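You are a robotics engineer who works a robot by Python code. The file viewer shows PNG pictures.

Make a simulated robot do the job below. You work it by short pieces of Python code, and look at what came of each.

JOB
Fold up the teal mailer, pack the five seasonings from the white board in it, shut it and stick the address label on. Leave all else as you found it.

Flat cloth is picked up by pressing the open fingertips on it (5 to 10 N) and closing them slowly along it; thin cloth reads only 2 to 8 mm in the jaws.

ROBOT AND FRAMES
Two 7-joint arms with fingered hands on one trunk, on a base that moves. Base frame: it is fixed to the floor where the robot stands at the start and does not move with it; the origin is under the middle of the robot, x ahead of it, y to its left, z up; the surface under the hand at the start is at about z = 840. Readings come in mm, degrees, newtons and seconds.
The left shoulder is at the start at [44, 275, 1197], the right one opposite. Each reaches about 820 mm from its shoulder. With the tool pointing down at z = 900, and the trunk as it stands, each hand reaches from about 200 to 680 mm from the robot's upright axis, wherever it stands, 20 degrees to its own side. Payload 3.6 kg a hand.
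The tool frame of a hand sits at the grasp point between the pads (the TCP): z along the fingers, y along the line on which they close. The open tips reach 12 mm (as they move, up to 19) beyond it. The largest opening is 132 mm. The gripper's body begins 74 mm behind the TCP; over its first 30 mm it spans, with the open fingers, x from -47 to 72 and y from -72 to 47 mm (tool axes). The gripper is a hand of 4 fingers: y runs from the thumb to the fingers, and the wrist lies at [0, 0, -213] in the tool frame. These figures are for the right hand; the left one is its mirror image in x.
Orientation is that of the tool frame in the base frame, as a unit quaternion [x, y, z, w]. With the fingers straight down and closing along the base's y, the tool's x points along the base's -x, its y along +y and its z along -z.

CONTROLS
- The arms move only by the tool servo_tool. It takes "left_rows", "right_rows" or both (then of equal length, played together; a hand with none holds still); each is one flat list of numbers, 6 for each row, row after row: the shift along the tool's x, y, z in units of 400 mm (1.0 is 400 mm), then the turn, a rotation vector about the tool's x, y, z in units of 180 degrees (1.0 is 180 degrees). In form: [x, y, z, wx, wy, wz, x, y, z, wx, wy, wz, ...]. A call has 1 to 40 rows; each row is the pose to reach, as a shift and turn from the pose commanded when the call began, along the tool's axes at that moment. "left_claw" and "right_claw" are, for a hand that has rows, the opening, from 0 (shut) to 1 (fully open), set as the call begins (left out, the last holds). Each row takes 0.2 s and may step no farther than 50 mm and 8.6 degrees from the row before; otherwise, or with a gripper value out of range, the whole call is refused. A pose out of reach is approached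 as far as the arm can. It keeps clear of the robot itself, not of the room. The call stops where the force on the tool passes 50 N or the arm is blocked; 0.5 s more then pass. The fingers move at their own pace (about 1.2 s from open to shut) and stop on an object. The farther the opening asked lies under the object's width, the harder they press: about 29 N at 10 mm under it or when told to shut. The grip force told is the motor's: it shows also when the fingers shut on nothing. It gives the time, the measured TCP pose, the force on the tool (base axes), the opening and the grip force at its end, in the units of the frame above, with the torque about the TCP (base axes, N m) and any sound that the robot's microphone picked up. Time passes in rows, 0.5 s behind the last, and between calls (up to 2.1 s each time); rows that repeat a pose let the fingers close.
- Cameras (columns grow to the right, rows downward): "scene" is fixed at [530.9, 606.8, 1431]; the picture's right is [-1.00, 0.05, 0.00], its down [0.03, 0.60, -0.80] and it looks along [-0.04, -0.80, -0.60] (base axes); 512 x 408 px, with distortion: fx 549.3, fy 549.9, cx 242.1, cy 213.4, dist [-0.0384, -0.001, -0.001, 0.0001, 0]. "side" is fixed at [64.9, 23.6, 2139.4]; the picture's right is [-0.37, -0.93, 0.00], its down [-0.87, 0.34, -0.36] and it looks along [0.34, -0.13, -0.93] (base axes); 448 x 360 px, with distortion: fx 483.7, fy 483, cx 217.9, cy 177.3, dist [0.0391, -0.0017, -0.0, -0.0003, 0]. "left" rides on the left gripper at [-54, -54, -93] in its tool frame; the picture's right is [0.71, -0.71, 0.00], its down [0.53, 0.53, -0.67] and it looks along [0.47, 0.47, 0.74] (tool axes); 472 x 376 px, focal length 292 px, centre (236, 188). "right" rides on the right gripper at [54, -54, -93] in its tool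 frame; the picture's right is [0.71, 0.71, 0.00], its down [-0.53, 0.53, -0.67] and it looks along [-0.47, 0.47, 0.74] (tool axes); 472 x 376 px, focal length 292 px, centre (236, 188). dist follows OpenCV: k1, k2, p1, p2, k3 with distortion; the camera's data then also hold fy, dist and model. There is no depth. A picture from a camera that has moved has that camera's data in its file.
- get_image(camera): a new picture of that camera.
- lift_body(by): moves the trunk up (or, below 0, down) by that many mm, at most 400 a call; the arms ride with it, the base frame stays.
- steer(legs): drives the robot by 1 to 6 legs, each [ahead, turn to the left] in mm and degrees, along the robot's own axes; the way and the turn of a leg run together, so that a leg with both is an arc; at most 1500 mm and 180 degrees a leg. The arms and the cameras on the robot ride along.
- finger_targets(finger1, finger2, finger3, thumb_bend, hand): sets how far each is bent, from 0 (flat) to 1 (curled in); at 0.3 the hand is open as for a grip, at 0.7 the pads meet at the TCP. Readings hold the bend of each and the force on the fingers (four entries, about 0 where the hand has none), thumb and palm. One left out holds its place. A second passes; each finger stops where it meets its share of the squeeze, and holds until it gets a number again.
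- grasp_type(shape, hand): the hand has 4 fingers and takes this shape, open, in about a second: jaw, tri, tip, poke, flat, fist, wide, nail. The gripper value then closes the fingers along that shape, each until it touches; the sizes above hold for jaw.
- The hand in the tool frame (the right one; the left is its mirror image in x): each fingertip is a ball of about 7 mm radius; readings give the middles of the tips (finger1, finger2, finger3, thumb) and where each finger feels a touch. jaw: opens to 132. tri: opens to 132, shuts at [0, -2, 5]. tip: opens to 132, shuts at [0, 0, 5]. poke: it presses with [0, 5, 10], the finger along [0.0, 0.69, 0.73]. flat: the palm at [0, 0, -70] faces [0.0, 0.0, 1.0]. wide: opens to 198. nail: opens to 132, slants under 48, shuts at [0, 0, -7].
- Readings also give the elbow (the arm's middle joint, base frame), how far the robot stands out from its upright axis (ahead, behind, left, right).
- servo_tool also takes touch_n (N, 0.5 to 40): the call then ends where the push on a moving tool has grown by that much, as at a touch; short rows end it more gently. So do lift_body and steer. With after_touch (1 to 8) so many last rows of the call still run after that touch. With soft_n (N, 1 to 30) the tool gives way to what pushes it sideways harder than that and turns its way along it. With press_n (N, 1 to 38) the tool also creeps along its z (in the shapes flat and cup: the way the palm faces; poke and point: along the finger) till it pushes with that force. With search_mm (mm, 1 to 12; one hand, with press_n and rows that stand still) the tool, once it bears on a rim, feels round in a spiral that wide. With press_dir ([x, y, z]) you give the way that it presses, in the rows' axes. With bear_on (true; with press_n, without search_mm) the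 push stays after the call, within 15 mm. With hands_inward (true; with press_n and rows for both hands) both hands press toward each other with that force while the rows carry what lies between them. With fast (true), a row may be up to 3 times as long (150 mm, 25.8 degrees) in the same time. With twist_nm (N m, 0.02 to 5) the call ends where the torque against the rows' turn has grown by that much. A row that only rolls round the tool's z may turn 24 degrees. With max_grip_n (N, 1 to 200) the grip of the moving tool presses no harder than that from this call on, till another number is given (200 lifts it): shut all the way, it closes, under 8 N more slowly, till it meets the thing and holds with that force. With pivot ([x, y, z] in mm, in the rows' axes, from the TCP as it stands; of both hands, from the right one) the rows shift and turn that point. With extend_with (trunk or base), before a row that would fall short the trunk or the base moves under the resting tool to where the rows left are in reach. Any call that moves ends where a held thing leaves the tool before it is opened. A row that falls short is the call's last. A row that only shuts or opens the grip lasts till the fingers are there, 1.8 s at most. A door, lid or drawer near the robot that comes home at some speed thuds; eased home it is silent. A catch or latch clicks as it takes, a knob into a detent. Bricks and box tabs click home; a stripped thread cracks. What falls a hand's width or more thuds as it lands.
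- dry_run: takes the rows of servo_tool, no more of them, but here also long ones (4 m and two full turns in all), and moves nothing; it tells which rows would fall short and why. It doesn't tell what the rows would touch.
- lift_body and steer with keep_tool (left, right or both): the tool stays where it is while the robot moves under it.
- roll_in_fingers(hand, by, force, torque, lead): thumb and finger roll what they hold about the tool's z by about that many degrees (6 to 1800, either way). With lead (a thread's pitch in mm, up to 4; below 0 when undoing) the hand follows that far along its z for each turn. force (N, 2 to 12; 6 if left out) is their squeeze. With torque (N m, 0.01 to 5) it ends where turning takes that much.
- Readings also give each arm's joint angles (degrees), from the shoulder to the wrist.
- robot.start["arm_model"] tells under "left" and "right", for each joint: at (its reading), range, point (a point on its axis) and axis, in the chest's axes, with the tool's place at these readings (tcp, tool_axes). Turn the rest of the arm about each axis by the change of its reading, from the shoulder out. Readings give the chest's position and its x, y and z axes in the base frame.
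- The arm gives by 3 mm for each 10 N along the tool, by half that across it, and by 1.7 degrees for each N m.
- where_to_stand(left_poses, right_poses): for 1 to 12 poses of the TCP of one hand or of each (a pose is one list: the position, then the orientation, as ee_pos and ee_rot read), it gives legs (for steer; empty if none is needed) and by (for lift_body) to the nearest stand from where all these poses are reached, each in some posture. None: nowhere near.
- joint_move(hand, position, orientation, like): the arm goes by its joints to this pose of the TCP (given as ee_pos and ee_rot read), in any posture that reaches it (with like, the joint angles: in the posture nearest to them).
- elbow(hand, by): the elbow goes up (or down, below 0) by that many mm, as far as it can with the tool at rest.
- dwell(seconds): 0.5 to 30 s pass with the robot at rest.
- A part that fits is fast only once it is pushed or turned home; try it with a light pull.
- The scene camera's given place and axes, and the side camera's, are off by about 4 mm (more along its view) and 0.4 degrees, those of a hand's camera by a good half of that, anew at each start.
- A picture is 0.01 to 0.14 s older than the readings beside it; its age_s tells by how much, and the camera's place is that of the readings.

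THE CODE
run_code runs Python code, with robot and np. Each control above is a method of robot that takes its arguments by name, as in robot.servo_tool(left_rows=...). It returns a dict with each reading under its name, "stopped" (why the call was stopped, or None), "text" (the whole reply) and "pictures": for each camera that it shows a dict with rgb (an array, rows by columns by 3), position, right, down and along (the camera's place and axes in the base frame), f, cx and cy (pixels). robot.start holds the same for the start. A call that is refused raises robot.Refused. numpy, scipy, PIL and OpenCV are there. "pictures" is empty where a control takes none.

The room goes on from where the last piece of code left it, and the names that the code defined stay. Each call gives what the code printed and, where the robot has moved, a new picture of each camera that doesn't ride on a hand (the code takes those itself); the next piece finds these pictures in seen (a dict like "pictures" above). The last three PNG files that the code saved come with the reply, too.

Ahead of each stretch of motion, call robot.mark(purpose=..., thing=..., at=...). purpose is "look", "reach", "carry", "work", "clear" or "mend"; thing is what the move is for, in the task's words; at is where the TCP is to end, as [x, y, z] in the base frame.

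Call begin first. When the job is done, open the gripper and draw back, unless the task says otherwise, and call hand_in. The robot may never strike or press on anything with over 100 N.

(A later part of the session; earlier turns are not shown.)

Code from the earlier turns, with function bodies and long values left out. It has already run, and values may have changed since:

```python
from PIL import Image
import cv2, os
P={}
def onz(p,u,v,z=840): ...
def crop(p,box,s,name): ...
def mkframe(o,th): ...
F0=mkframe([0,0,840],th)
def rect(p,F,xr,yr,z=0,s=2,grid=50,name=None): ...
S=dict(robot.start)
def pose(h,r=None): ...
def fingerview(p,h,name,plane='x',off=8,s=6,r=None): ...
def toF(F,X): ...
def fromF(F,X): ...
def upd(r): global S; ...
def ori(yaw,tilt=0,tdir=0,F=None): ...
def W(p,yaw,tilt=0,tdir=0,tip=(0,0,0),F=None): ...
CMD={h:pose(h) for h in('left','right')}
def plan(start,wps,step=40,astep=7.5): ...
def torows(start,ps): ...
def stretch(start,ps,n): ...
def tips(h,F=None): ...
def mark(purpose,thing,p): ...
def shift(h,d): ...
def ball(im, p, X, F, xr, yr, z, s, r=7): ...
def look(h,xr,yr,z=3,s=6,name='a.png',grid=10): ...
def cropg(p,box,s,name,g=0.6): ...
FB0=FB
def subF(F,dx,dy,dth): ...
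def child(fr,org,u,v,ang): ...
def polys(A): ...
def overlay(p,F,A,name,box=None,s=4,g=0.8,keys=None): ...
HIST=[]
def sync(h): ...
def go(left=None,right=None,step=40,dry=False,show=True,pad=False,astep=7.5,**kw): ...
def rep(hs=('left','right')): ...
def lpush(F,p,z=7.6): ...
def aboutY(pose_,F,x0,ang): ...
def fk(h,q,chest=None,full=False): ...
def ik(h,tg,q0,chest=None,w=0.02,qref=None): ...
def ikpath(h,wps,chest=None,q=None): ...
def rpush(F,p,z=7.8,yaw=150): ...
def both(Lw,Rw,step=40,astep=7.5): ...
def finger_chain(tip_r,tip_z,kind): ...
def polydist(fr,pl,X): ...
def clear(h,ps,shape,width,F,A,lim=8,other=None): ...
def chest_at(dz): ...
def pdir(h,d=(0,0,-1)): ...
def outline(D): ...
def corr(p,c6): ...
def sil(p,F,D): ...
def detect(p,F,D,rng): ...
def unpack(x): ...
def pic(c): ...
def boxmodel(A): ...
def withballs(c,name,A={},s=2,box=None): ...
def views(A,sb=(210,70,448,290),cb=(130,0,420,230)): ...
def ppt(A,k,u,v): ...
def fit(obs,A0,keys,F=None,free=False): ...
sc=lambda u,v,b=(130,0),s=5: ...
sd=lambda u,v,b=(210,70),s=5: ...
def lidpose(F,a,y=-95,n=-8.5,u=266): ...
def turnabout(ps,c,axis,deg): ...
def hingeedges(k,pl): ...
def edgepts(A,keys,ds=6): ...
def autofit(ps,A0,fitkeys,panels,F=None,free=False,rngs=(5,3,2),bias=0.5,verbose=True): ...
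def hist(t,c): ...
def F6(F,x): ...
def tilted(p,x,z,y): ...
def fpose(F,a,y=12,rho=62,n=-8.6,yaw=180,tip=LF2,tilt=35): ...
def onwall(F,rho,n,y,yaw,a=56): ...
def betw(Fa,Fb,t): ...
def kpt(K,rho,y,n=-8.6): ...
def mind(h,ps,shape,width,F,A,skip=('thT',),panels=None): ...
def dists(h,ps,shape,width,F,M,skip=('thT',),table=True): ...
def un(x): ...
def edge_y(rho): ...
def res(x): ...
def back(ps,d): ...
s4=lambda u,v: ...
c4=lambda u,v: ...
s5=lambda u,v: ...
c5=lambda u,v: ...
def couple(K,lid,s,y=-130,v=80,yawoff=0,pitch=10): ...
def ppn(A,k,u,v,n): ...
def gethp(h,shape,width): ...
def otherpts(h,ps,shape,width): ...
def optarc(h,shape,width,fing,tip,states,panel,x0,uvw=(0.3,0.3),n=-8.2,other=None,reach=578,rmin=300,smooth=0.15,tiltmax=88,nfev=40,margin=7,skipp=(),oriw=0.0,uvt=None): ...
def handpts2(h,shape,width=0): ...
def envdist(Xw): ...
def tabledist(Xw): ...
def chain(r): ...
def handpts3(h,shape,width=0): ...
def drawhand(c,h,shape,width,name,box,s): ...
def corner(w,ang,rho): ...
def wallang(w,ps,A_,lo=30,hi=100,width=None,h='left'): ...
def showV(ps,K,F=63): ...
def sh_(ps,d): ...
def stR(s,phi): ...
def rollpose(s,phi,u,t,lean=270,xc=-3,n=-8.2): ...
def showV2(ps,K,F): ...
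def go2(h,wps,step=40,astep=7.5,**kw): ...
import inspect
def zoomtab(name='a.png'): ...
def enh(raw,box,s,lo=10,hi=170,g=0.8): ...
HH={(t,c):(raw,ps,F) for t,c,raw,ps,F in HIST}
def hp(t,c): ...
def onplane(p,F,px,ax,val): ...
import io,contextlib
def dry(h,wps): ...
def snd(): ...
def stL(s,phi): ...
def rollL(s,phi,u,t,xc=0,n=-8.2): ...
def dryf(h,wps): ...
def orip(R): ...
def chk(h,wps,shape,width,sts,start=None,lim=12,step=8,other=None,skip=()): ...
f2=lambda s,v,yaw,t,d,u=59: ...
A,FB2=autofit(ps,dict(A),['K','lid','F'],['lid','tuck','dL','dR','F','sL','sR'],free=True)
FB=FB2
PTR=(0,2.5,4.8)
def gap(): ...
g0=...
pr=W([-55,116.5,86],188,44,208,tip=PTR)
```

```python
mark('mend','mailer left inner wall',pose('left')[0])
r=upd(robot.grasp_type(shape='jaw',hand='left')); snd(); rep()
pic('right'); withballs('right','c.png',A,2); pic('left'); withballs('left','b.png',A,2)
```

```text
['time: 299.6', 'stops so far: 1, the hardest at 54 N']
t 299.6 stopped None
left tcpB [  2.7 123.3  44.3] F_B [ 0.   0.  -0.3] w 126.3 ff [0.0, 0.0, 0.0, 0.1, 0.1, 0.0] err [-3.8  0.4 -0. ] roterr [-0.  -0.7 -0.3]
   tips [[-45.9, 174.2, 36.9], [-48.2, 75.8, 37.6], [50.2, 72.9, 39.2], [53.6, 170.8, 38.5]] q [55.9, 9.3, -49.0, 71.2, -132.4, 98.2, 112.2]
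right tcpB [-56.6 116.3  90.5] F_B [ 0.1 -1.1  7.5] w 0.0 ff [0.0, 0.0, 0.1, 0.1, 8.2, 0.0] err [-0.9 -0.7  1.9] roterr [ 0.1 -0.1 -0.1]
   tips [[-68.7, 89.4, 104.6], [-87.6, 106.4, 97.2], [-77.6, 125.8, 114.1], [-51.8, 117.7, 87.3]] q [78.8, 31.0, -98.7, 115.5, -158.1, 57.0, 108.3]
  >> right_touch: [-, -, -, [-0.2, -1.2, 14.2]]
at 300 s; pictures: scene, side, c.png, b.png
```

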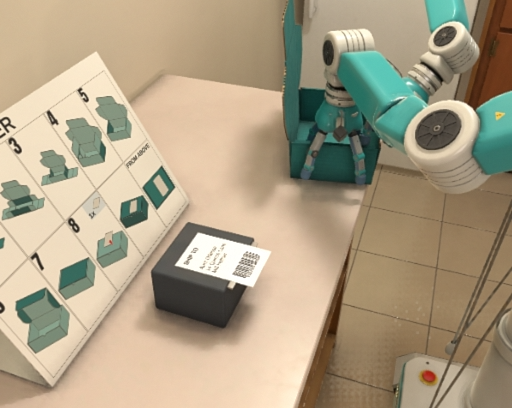

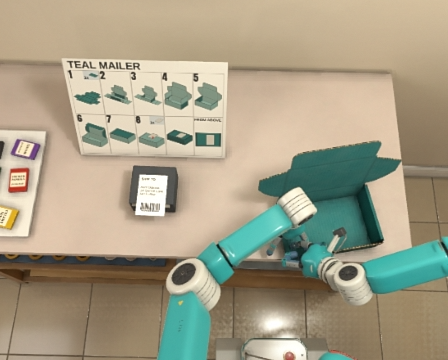

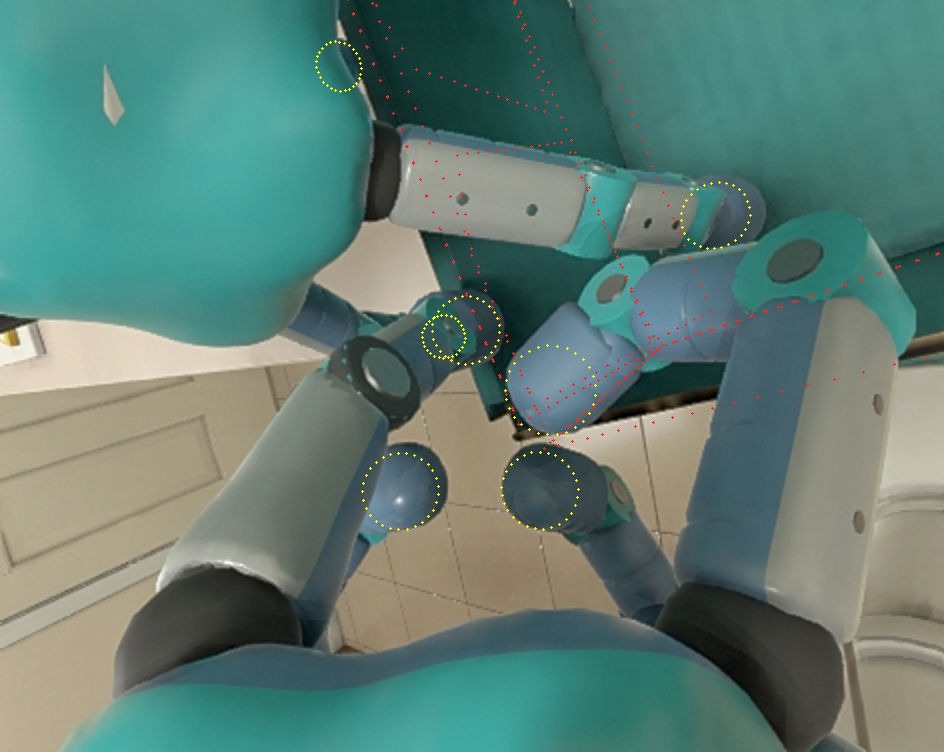

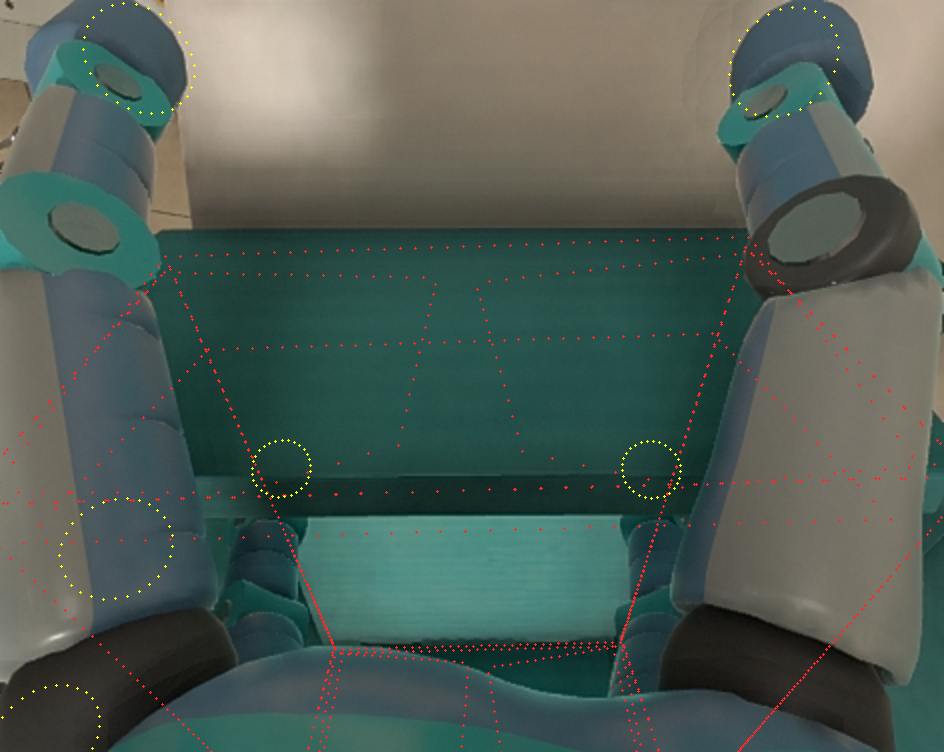

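```python
pl=W([8,121,28],223.5,0,0)
mark('work','mailer left inner wall',pl[0])
r=go(left=[pl]+[pl]*8,step=5,left_claw=0.0,max_grip_n=24); print(round(gap(),1),S['left_gripper_force']); snd(); rep(['right'])
pic('right'); withballs('right','c.png',A,2)
```

```text
t 302.5 stopped None
left tcpB [  5.  120.9  28.3] F_B [ 0.6  0.1 -0.3] w 60.5 ff [0.0, 0.0, 0.0, 0.1, 0.0, 0.1] err [-3.  -0.1  0.3] roterr [ 0.2 -0.5 -0.4]
   tips [[-17.7, 146.2, 23.0], [-22.5, 95.7, 23.3], [29.4, 95.1, 23.5], [33.6, 147.9, 24.1]] q [55.4, 8.5, -50.0, 68.4, -133.2, 95.8, 111.2]
51.6 0.1
['time: 302.5', 'stops so far: 1, the hardest at 54 N']
t 302.5 stopped None
right tcpB [-55.7 115.2  90.4] F_B [1.3 0.2 9.8] w 0.0 ff [0.0, 0.0, 0.0, 0.0, 9.6, 0.0] err [-0.  -1.8  1.8] roterr [ 0.2 -0.4 -0.2]
   tips [[-67.9, 88.3, 104.4], [-86.7, 105.4, 96.9], [-76.8, 124.7, 113.9], [-52.4, 116.8, 86.9]] q [78.7, 31.0, -98.6, 115.3, -158.3, 56.9, 108.3]
  >> right_touch: [-, -, -, [-1.0, -0.4, 13.3]]
at 303 s; pictures: scene, side, c.png
```

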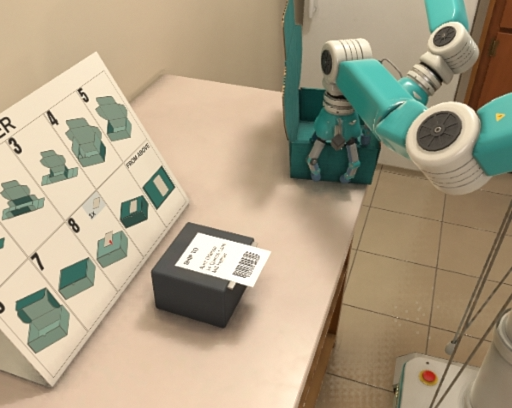

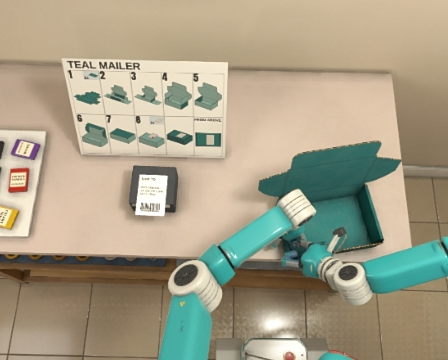

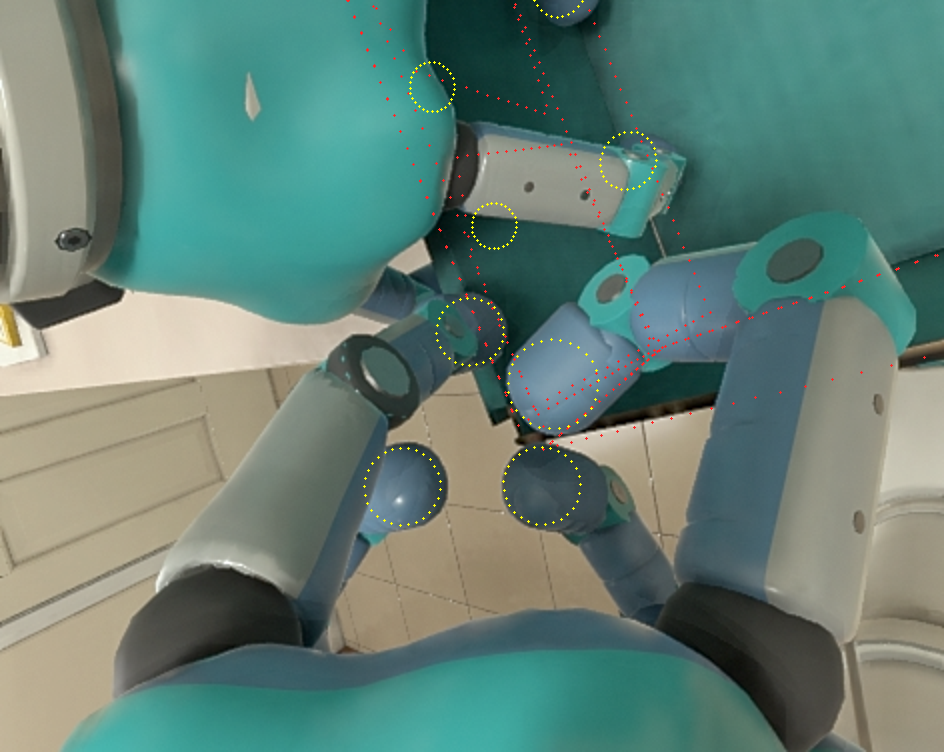

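```python
r=upd(robot.dwell(seconds=3)); print(round(gap(),1),S['left_gripper_force']); snd(); rep()
pic('right'); withballs('right','c.png',A,2)
```

```text
17.6 24.3
['time: 306.8', 'stops so far: 1, the hardest at 54 N']
t 306.8 stopped None
left tcpB [  5.8 121.5  26.5] F_B [-1.4  2.4  0.8] w 23.2 ff [23.5, 16.9, 18.2, 0.1, 15.2, 0.0] err [-2.2  0.5 -1.5] roterr [ 0.2 -0.5 -0.5]
   tips [[-0.5, 128.4, 23.9], [-5.1, 111.5, 25.4], [17.1, 108.2, 24.8], [12.4, 126.5, 24.9]] q [55.3, 8.5, -50.0, 68.4, -133.1, 95.7, 110.9]
right tcpB [-57.6 115.5  92.3] F_B [ 0.1 -3.  10.5] w 0.0 ff [0.0, 0.0, 0.0, 0.0, 10.5, 0.1] err [-1.9 -1.5  3.7] roterr [ 0.  -0.2 -0.1]
   tips [[-69.7, 88.6, 106.4], [-88.6, 105.7, 98.9], [-78.7, 125.1, 115.8], [-54.3, 117.1, 88.8]] q [78.7, 31.1, -98.6, 115.6, -158.2, 57.2, 108.3]
  >> left_touch: [[-6.3, 3.6, 5.9], [-2.9, 12.3, 6.0], [13.6, -3.8, 5.2], [2.0, -5.1, 1.8]]
  >> right_touch: [-, -, -, [-2.1, -0.6, 12.9]]
at 307 s; pictures: scene, side, c.png
```

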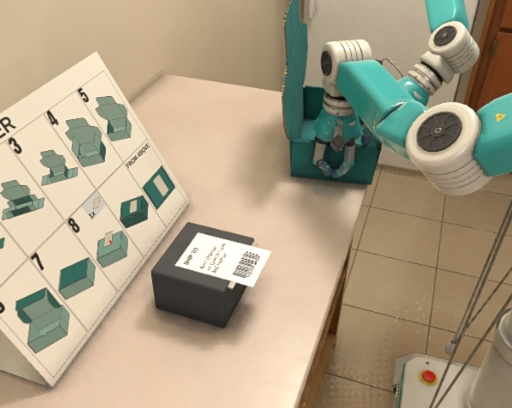

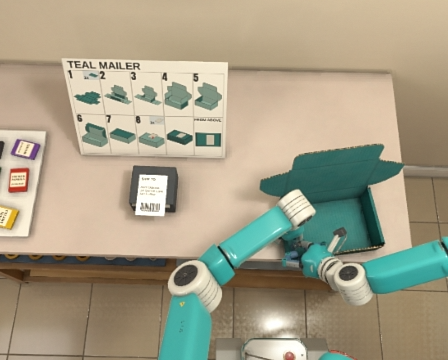

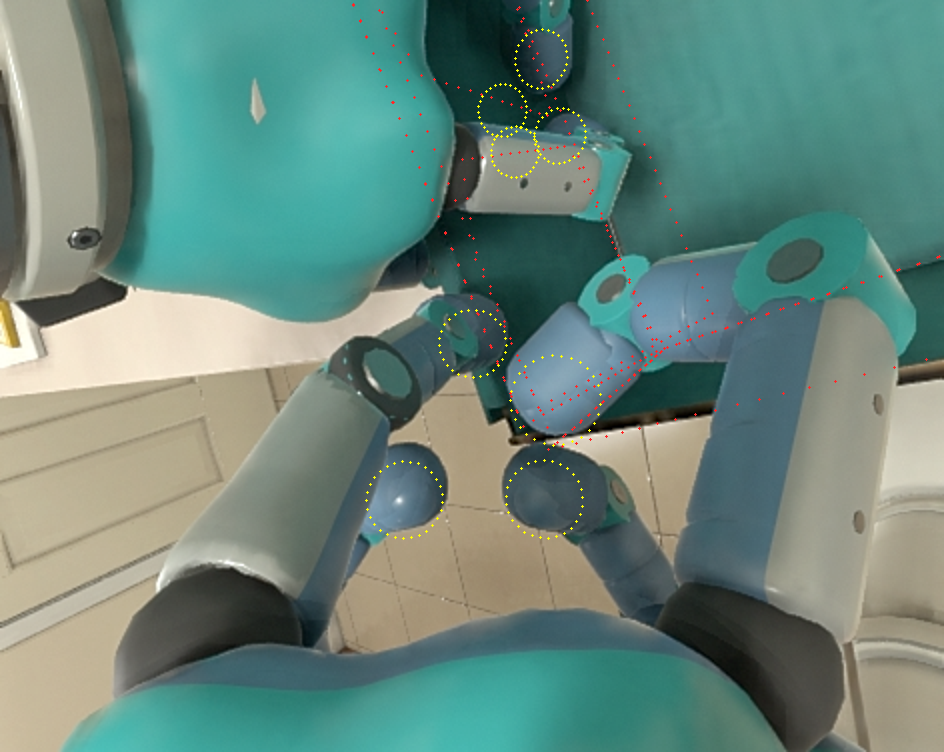

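```python
mark('work','mailer left inner wall tabs',pose('right')[0])
r=go(left=[CMD['left']]*2,max_grip_n=8,show=False); snd()
sync('right')
r=go(right=[CMD['right']]*6,press_n=21,press_dir=pdir('right'),bear_on=True); snd(); rep(['left'])
pic('right'); withballs('right','c.png',A,2)
```

```text
['time: 307.6', 'heard: click, click', 'stops so far: 1, the hardest at 54 N']
t 309.4 stopped None
right tcpB [-56.2 116.2  88.8] F_B [-2.8 -2.7 19.9] w 0.0 ff [0.1, 0.0, 0.0, 0.0, 20.0, 0.0] err [-2.  -1.2  4.8] roterr [0. 0. 0.]
   tips [[-68.4, 89.2, 102.7], [-87.2, 106.3, 95.2], [-77.4, 125.6, 112.2], [-51.8, 117.7, 85.6]] q [77.9, 31.0, -98.5, 115.4, -159.4, 57.1, 108.3]
  >> right_touch: [-, -, -, [-1.8, -1.2, 12.8]]
['time: 309.4', 'stops so far: 1, the hardest at 54 N']
t 309.4 stopped None
left tcpB [  5.4 121.8  26.7] F_B [-0.8  3.3  0.7] w 24.1 ff [6.3, 1.5, 2.8, 0.1, 1.2, 0.1] err [-2.6  0.8 -1.3] roterr [ 0.3 -0.7 -0.4]
   tips [[-0.1, 127.9, 24.6], [-7.4, 109.4, 23.2], [19.1, 106.9, 23.4], [12.4, 128.2, 25.7]] q [55.3, 8.5, -50.1, 68.4, -133.2, 95.7, 111.0]
  >> left_touch: [[-4.4, 2.5, 2.4], [-3.4, 13.4, 2.8], [15.9, -3.8, 2.8], [2.1, -5.0, 0.8]]
at 309 s; pictures: scene, side, c.png
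```

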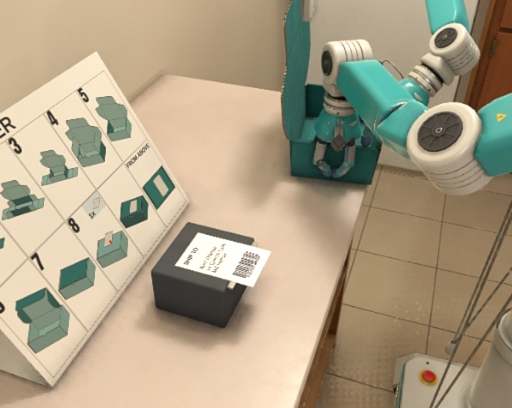

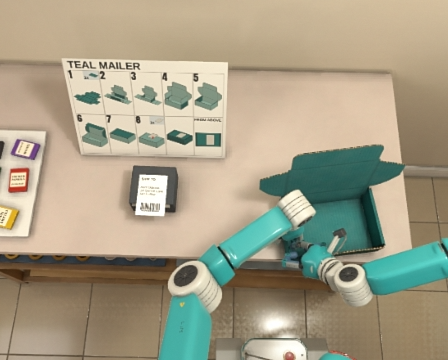

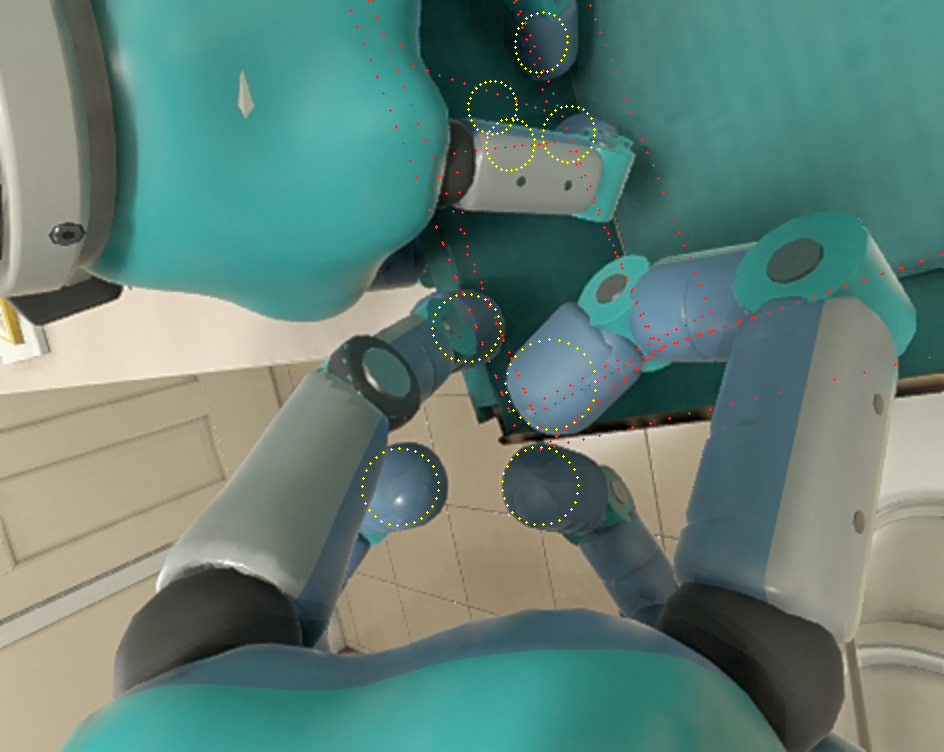

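```python
A.update(rL=86,iL=95)
ps=[pic('side'),pic('scene')]
A,FB=autofit(ps,dict(A,K=86,F=86),['K','lid','F','dR','dL','tuck'],['lid','tuck','dL','dR','F','sL','sR'],free=True)
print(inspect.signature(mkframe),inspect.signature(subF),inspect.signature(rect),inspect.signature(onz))
FT=subF(FB0,-167,0,-2.98)
def hd(F,G): return np.degrees(np.arctan2((G[1].T@F[1])[1,0],(G[1].T@F[1])[0,0]))
print('box',toF(FT,FB[0]),hd(FB,FT),'robot',toF(FT,[*S['robot x, y, heading'][:2],840]),S['robot x, y, heading'][2]-hd(FT,(0,np.eye(3))))
for n,q in dict(purple=(600,650),red=(505,652),yellow=(395,665),black=(595,730),green=(525,720),b0=(340,590),b1=(660,590)).items(): print(n,toF(FT,fromF(F0,[*q,0])).round())
print('disp',[toF(FT,fromF(FB0,[x,y,0])).round()[:2] for x in(-37,80) for y in (352,475)],'stand',toF(FT,fromF(FB0,[128,216,0])).round(),toF(FT,fromF(FB0,[128,635,0])).round())
print('label',toF(FT,[489,87,914]),toF(FT,[459,20,915]))
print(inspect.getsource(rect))
enh(ps[0],(0,100,200,280),6,10,255,1).save('a.png')
```

```text
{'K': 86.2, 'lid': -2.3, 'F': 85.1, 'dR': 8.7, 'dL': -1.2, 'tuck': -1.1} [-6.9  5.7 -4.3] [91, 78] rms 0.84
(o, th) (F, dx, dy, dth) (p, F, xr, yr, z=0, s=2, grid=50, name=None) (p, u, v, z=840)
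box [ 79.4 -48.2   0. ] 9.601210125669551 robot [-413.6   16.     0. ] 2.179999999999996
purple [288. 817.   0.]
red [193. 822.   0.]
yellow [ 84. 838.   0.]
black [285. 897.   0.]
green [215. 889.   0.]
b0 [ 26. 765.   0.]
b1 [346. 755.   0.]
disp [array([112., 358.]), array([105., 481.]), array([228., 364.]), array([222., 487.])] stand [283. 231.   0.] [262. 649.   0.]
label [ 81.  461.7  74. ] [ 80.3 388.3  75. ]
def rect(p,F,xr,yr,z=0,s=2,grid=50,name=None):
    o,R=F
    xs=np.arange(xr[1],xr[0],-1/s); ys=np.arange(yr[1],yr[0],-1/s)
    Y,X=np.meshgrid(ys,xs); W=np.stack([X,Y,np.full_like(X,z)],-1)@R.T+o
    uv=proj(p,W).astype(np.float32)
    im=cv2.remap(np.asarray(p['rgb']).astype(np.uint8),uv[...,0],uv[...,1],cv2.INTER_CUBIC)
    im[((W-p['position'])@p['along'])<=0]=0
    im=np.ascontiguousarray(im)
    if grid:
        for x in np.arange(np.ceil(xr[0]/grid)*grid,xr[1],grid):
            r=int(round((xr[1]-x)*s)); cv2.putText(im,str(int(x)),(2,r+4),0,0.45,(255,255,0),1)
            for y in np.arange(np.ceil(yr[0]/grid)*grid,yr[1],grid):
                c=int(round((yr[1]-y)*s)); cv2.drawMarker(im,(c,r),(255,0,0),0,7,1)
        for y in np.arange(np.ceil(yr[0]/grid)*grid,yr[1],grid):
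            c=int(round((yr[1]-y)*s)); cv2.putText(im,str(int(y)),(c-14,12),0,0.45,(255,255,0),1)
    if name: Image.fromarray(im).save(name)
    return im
at 309 s; pictures: a.png
```

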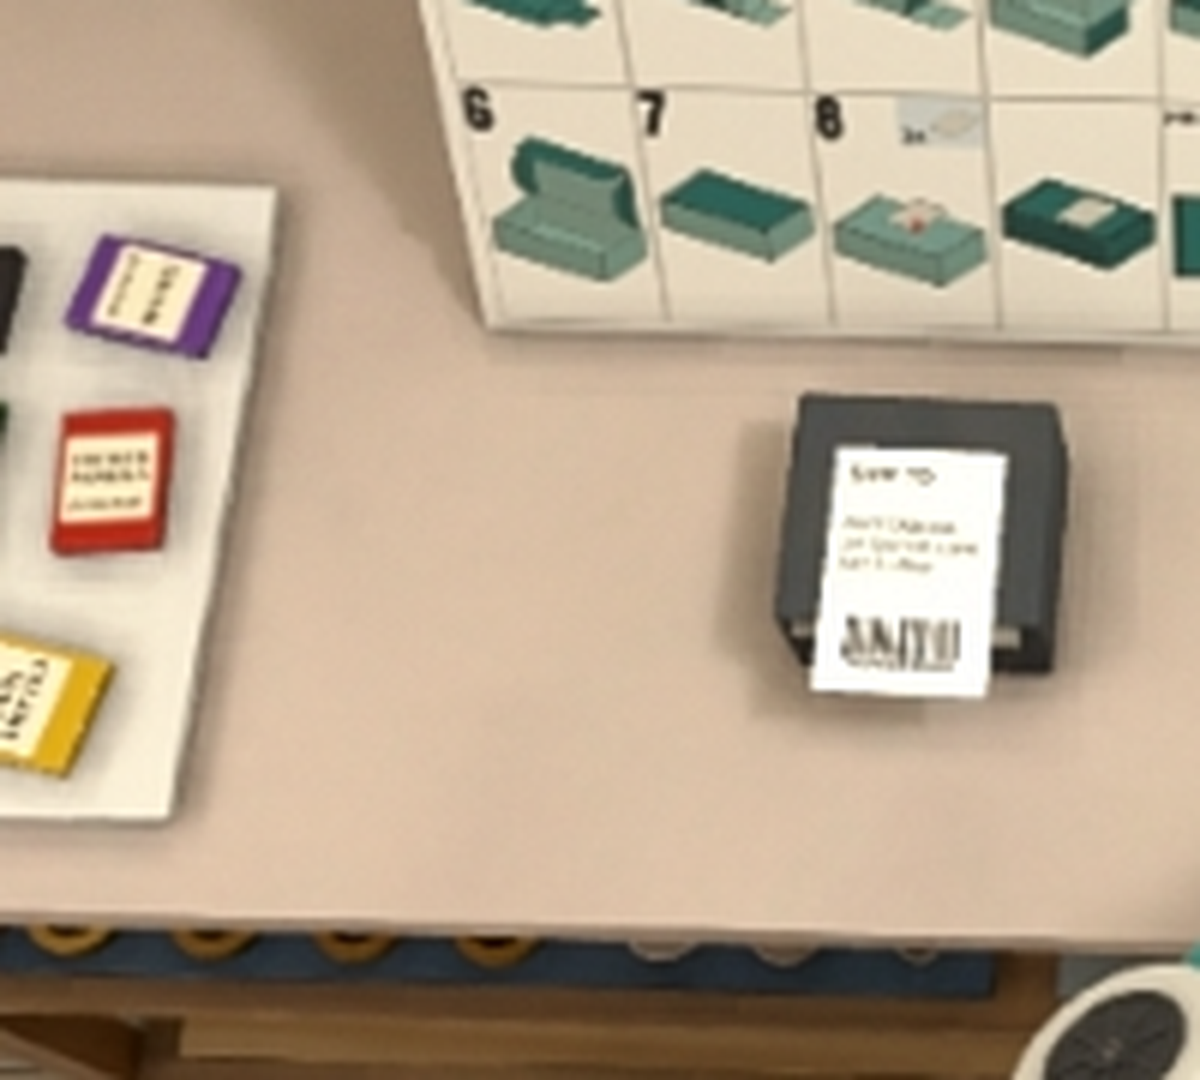

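```python
print('scene cam',toF(FT,P['scene']['position']),'side cam',toF(FT,P['side']['position']))
keys=[k for k in HH if k[1] in('left','right')]
ims=[]
for k in keys:
    p,_=hp(*k)
    a=p['along']@FT[1]
    im=rect(p,FT,(-1900,300),(-1200,2000),z=-840,s=0.12,grid=0)
    cov=(im.sum(2)>0)[int(500*0.12):int(1500*0.12),int(500*0.12):int(2000*0.12)].mean()
    if cov>0.25: ims.append((k,im))
ims.append((('side',),rect(P['side'],FT,(-1900,300),(-1200,2000),z=-840,s=0.12,grid=0)))
print([k for k,_ in ims])
h,w=ims[0][1].shape[:2]; n=len(ims); nc=4
out=np.zeros((h*((n+nc-1)//nc),w*nc,3),np.uint8)
for i,(k,im) in enumerate(ims):
    im=im.copy()
    f=lambda x,y:(int((2000-y)*.12),int((300-x)*.12))
    cv2.rectangle(im,f(0,1300),f(-950,-500),(255,0,0),1); cv2.putText(im,str(k),(2,12),0,0.4,(255,255,0),1)
    out[(i//nc)*h:(i//nc+1)*h,(i%nc)*w:(i%nc+1)*w]=im
Image.fromarray(out).save('a.png')
```

```text
scene cam [-87.3 952.3 589.4] side cam [-282.1  233.6 1300.6]
[(37.1, 'right'), (42.3, 'right'), (98.0, 'left'), (114.8, 'right'), (149.0, 'right'), (150.3, 'right'), (193.8, 'right'), (197.9, 'right'), (207.7, 'right'), (220.8, 'right'), (222.7, 'right'), (224.0, 'right'), (226.4, 'right'), (229.4, 'right'), (231.5, 'right'), (233.2, 'right'), (235.1, 'right'), (236.8, 'right'), (242.8, 'right'), ('side',)]
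at 309 s; pictures: a.png
```

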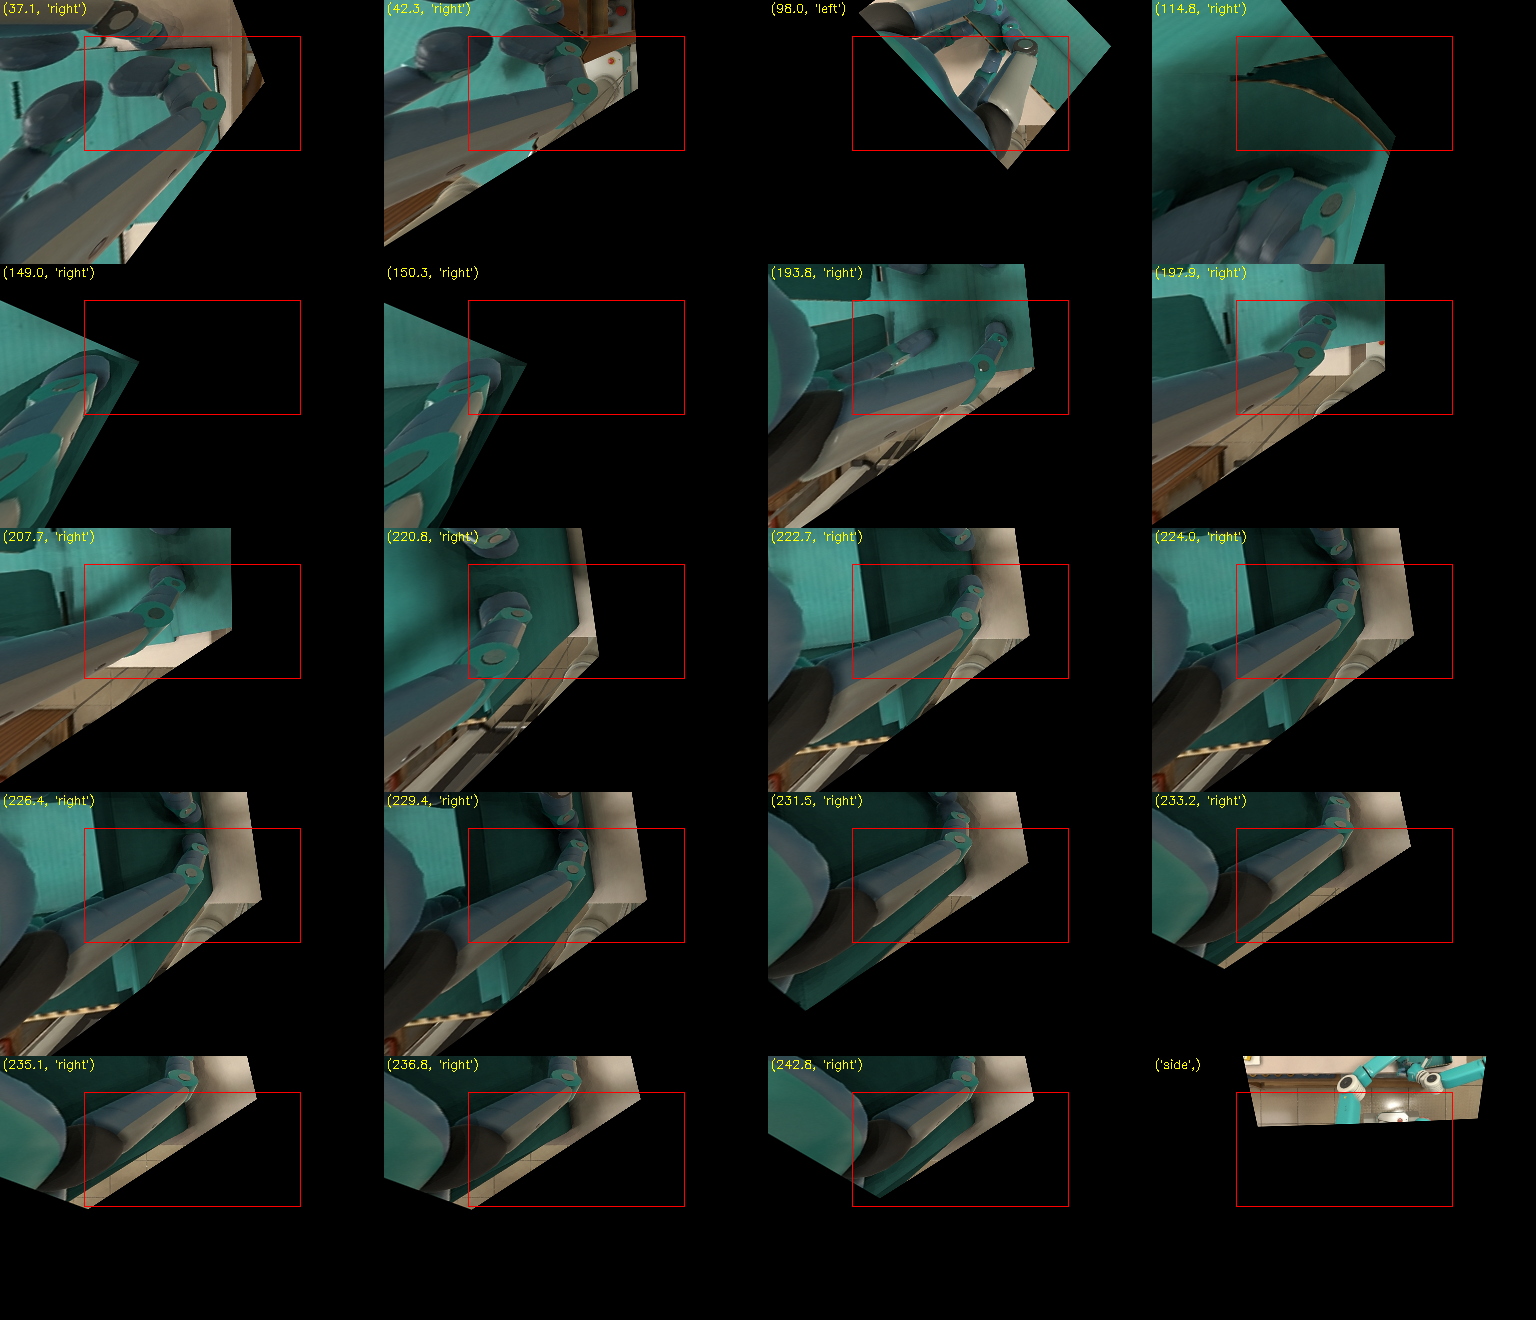

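```python
HH={(t,c):(raw,ps,F) for t,c,raw,ps,F in HIST}
ks=[(207.7,'right'),(197.9,'right'),(286.7,'right'),(309.4,'right'),(290.3,'right'),(211.5,'right')]
s=0.2; out=None
for i,k in enumerate(ks):
    p,_=hp(*k); im=rect(p,FT,(-1700,200),(-400,2100),z=-840,s=s,grid=0).copy()
    f=lambda x,y:(int((2100-y)*s),int((200-x)*s))
    cv2.rectangle(im,f(0,1250),f(-900,-400),(255,0,0),1); cv2.putText(im,str(k),(2,12),0,0.4,(255,255,0),1)
    h,w=im.shape[:2]
    if out is None: out=np.zeros((h*2,w*3,3),np.uint8)
    out[(i//3)*h:(i//3+1)*h,(i%3)*w:(i%3+1)*w]=im
Image.fromarray(out).save('a.png')
o=Image.new('RGB',(1416,376))
for i,k in enumerate([(207.7,'right'),(211.5,'right'),(286.7,'right')]): o.paste(Image.fromarray(np.asarray(HH[k][0]['rgb'])),(472*i,0))
o.save('b.png')
```

```text
at 309 s; pictures: a.png, b.png
```

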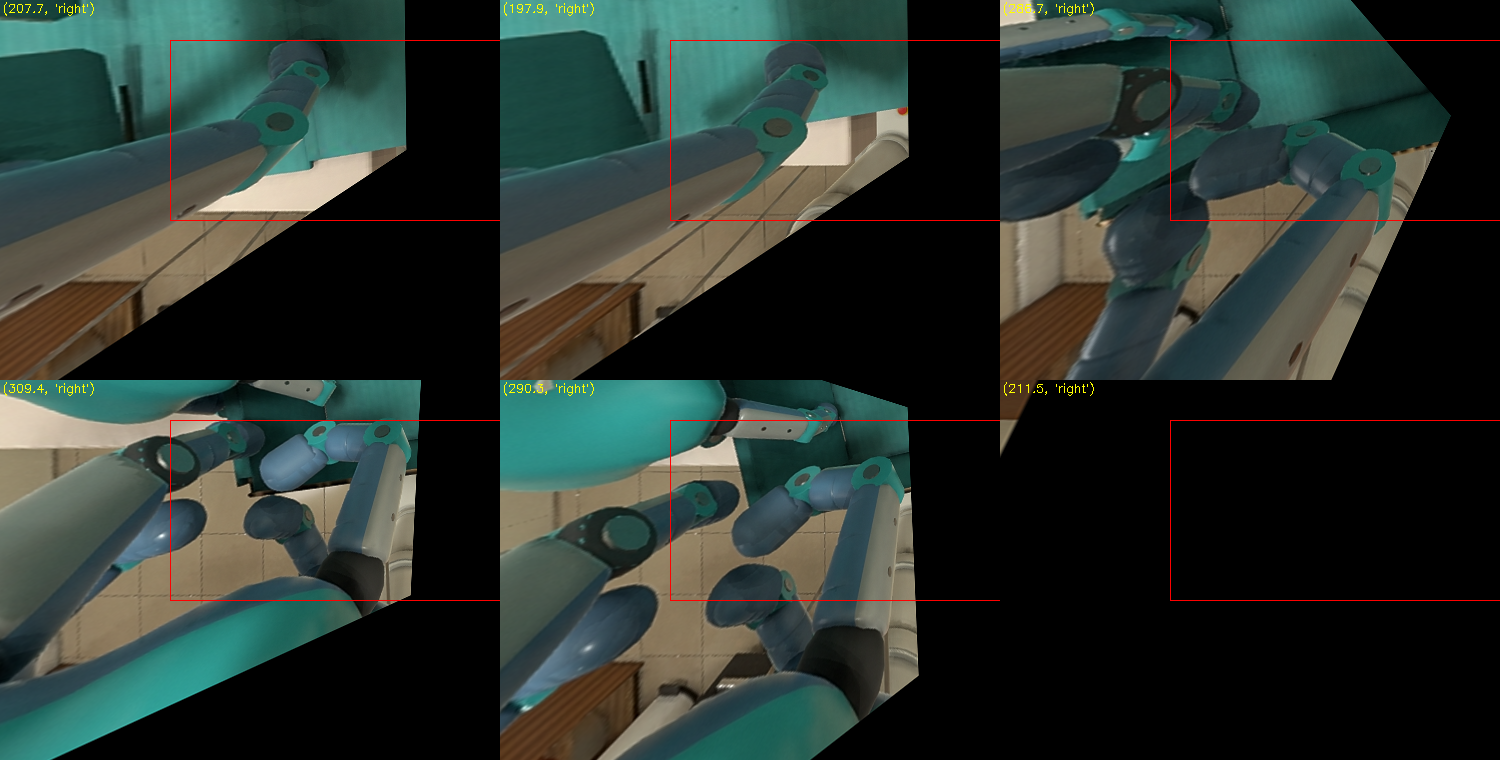

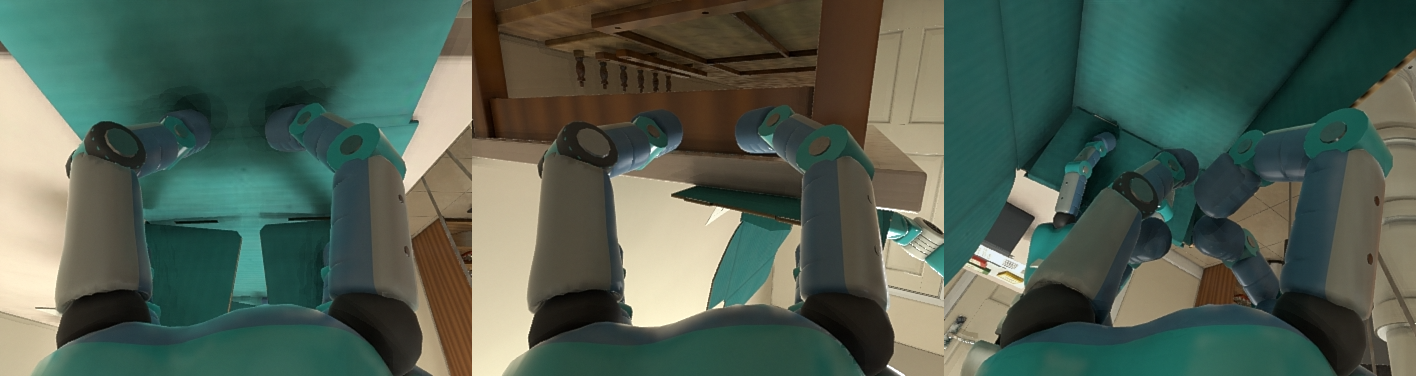

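```python
def FRob():
    x,y,h=S['robot x, y, heading']; return mkframe(np.array([x,y,840.]),h)
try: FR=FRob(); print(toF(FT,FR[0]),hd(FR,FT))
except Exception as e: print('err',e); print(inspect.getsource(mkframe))
def rel(ps,F): return toF(F,ps[0]),F[1].T@ps[1]
def absP(rl_,F,dz=0): return fromF(F,rl_[0]+[0,0,dz]),F[1]@rl_[1]
sync('left'); sync('right')
LB=rel(pose('left'),FB); print(LB[0],orip(pose('left')[1]))
Fc=subF(FR,420,8,0)
l1=absP(LB,FB,25); l2=absP(LB,betw(FB,Fc,0.4),85); l3=absP(LB,Fc,115)
r1=shift('right',[-6,-3,25]); r2=W([-110,-60,160],175,25,235); r3=W([330,-290,190],165,0,0,F=FR)
chk('right',[r1,r2,r3],'poke',0,A,lim=25,other=(pose('left'),'jaw',20))
print(dryf('right',[r1,r2,r3])); print(dryf('left',[l1,l2,l3]))
```

```text
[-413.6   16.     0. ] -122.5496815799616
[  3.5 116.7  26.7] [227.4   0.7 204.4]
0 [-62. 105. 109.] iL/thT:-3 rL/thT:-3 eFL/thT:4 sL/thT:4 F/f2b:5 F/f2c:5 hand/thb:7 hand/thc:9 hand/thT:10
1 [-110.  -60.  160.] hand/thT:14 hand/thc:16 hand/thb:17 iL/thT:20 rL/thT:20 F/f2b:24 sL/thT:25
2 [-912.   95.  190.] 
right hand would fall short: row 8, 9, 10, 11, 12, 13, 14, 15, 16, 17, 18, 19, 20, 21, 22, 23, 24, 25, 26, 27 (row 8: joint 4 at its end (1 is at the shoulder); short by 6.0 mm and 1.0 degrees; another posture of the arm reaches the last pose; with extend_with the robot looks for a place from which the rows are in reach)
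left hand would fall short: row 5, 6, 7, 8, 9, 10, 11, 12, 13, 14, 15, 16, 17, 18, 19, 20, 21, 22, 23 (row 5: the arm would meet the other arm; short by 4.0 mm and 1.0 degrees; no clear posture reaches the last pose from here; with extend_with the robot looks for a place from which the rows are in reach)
at 309 s; pictures: scene, side
```

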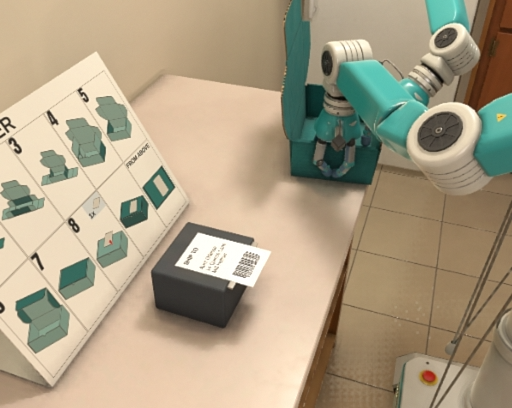

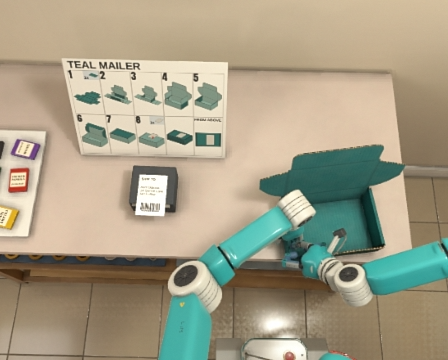

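```python
def FRob():
    x,y,h=S['robot x, y, heading']; return mkframe(np.array([x,y,840.]),np.radians(h))
FR=FRob(); print(toF(FT,FR[0]),hd(FR,FT))
Fc=subF(FR,420,8,0); print(toF(FT,Fc[0]),hd(Fc,FT))
l1=absP(LB,FB,25); l2=absP(LB,betw(FB,Fc,0.4),85); l3=absP(LB,Fc,115)
print([toF(FT,q[0]).round() for q in(l1,l2,l3)])
r3=W([330,-290,190],165,8,250,F=FR)
chk('right',[r1,r2,r3],'poke',0,A,lim=25,other=(pose('left'),'jaw',20))
print(dryf('right',[r1,r2,r3]))
with contextlib.redirect_stdout(io.StringIO()): rr_=go(right=[r1,r2,r3,r3,r3,r3],left=[CMD['left']]*6+[l1,l2,l3],dry=True,pad=True)
print(rr_['text'].split('\n')[0])
```

```text
[-413.6   16.     0. ] 2.1799999999999975
[ 5.8 39.9  0. ] 2.1799999999999975
[array([63., 67., 52.]), array([ 40., 103., 112.]), array([  5., 157., 142.])]
0 [-62. 105. 109.] iL/thT:-3 rL/thT:-3 eFL/thT:4 sL/thT:4 F/f2b:5 F/f2c:5 hand/thb:7 hand/thc:9 hand/thT:10
1 [-110.  -60.  160.] hand/thT:14 hand/thc:16 hand/thb:17 iL/thT:20 rL/thT:20 F/f2b:24 sL/thT:25
2 [-186. -185.  190.] 
every row is in reach
every row is in reach
at 309 s; pictures: scene, side
```

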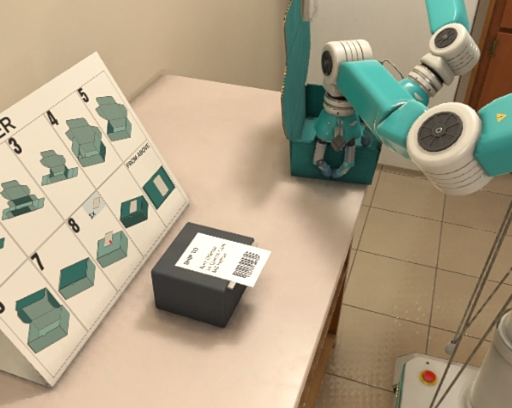

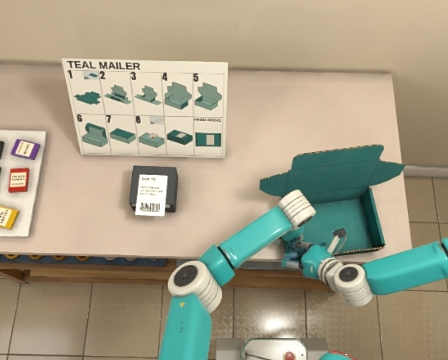

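```python
mark('clear','mailer left rolled top',r3[0])
go(right=[r1,r2,r3],left=[CMD['left']],step=45,left_claw=0.0,max_grip_n=200); snd()
mark('carry','mailer',l3[0])
go(left=[l1+(10,),sh_(l1,[0,5,30])+(18,)]); snd()
ps=[pic('side'),pic('scene')]
Fl=(FB[0]+[0,0,55]+FB[1]@[0,5,0],FB[1])
overlay(ps[0],Fl,A,'a.png',(210,120,448,290),5); overlay(ps[1],Fl,A,'b.png',(230,0,420,250),5)
```

```text
t 311.9 stopped None
left tcpB [  2.5 114.9  28. ] F_B [-0.3 -0.5  0.9] w 23.6 ff [22.6, 17.6, 13.5, 0.0, 11.3, 0.0] err [-1.1 -1.3  1.5] roterr [-0.1  0.3  0. ]
   tips [[-3.4, 120.6, 25.9], [-8.8, 102.4, 26.2], [15.6, 103.2, 26.7], [6.9, 120.3, 28.0]] q [55.2, 8.2, -49.5, 68.2, -133.6, 95.9, 110.8]
right tcpB [-187.9 -184.6  190.6] F_B [ 0.6  0.1 -0.5] w 0.0 ff [0.0, 0.0, 0.1, 0.0, 0.0, 0.0] err [-2.2  0.1  0.6] roterr [-0.5  0.9  0. ]
   tips [[-196.7, -205.3, 214.4], [-207.2, -181.1, 217.4], [-182.1, -169.8, 219.5], [-188.2, -183.2, 185.9]] q [101.3, 86.3, -108.6, 135.4, -84.2, 58.7, 78.3]
  >> left_touch: [[-5.3, 3.0, 7.0], [-3.4, 14.5, 6.0], [16.3, -3.3, 4.8], [3.1, -3.9, 1.0]]
['time: 311.9', 'stops so far: 1, the hardest at 54 N']
t 313.4 stopped None
left tcpB [  2.8 121.7  83. ] F_B [ 0.3 -0.3 -1.3] w 22.8 ff [30.4, 25.3, 19.7, 0.0, 18.9, 0.1] err [-0.7 -0.   1.3] roterr [0.1 0.1 0. ]
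   tips [[-3.1, 127.4, 80.9], [-8.6, 109.2, 81.1], [15.9, 109.9, 81.7], [6.8, 126.0, 83.2]] q [59.6, 12.1, -49.5, 75.1, -127.4, 101.4, 115.1]
  >> left_touch: [[-5.3, 2.6, 7.1], [-2.9, 14.4, 5.1], [15.4, -2.9, 4.5], [1.7, -3.1, 1.2]]
['time: 313.4', 'stops so far: 1, the hardest at 54 N']
at 313 s; pictures: scene, side, a.png, b.png
```

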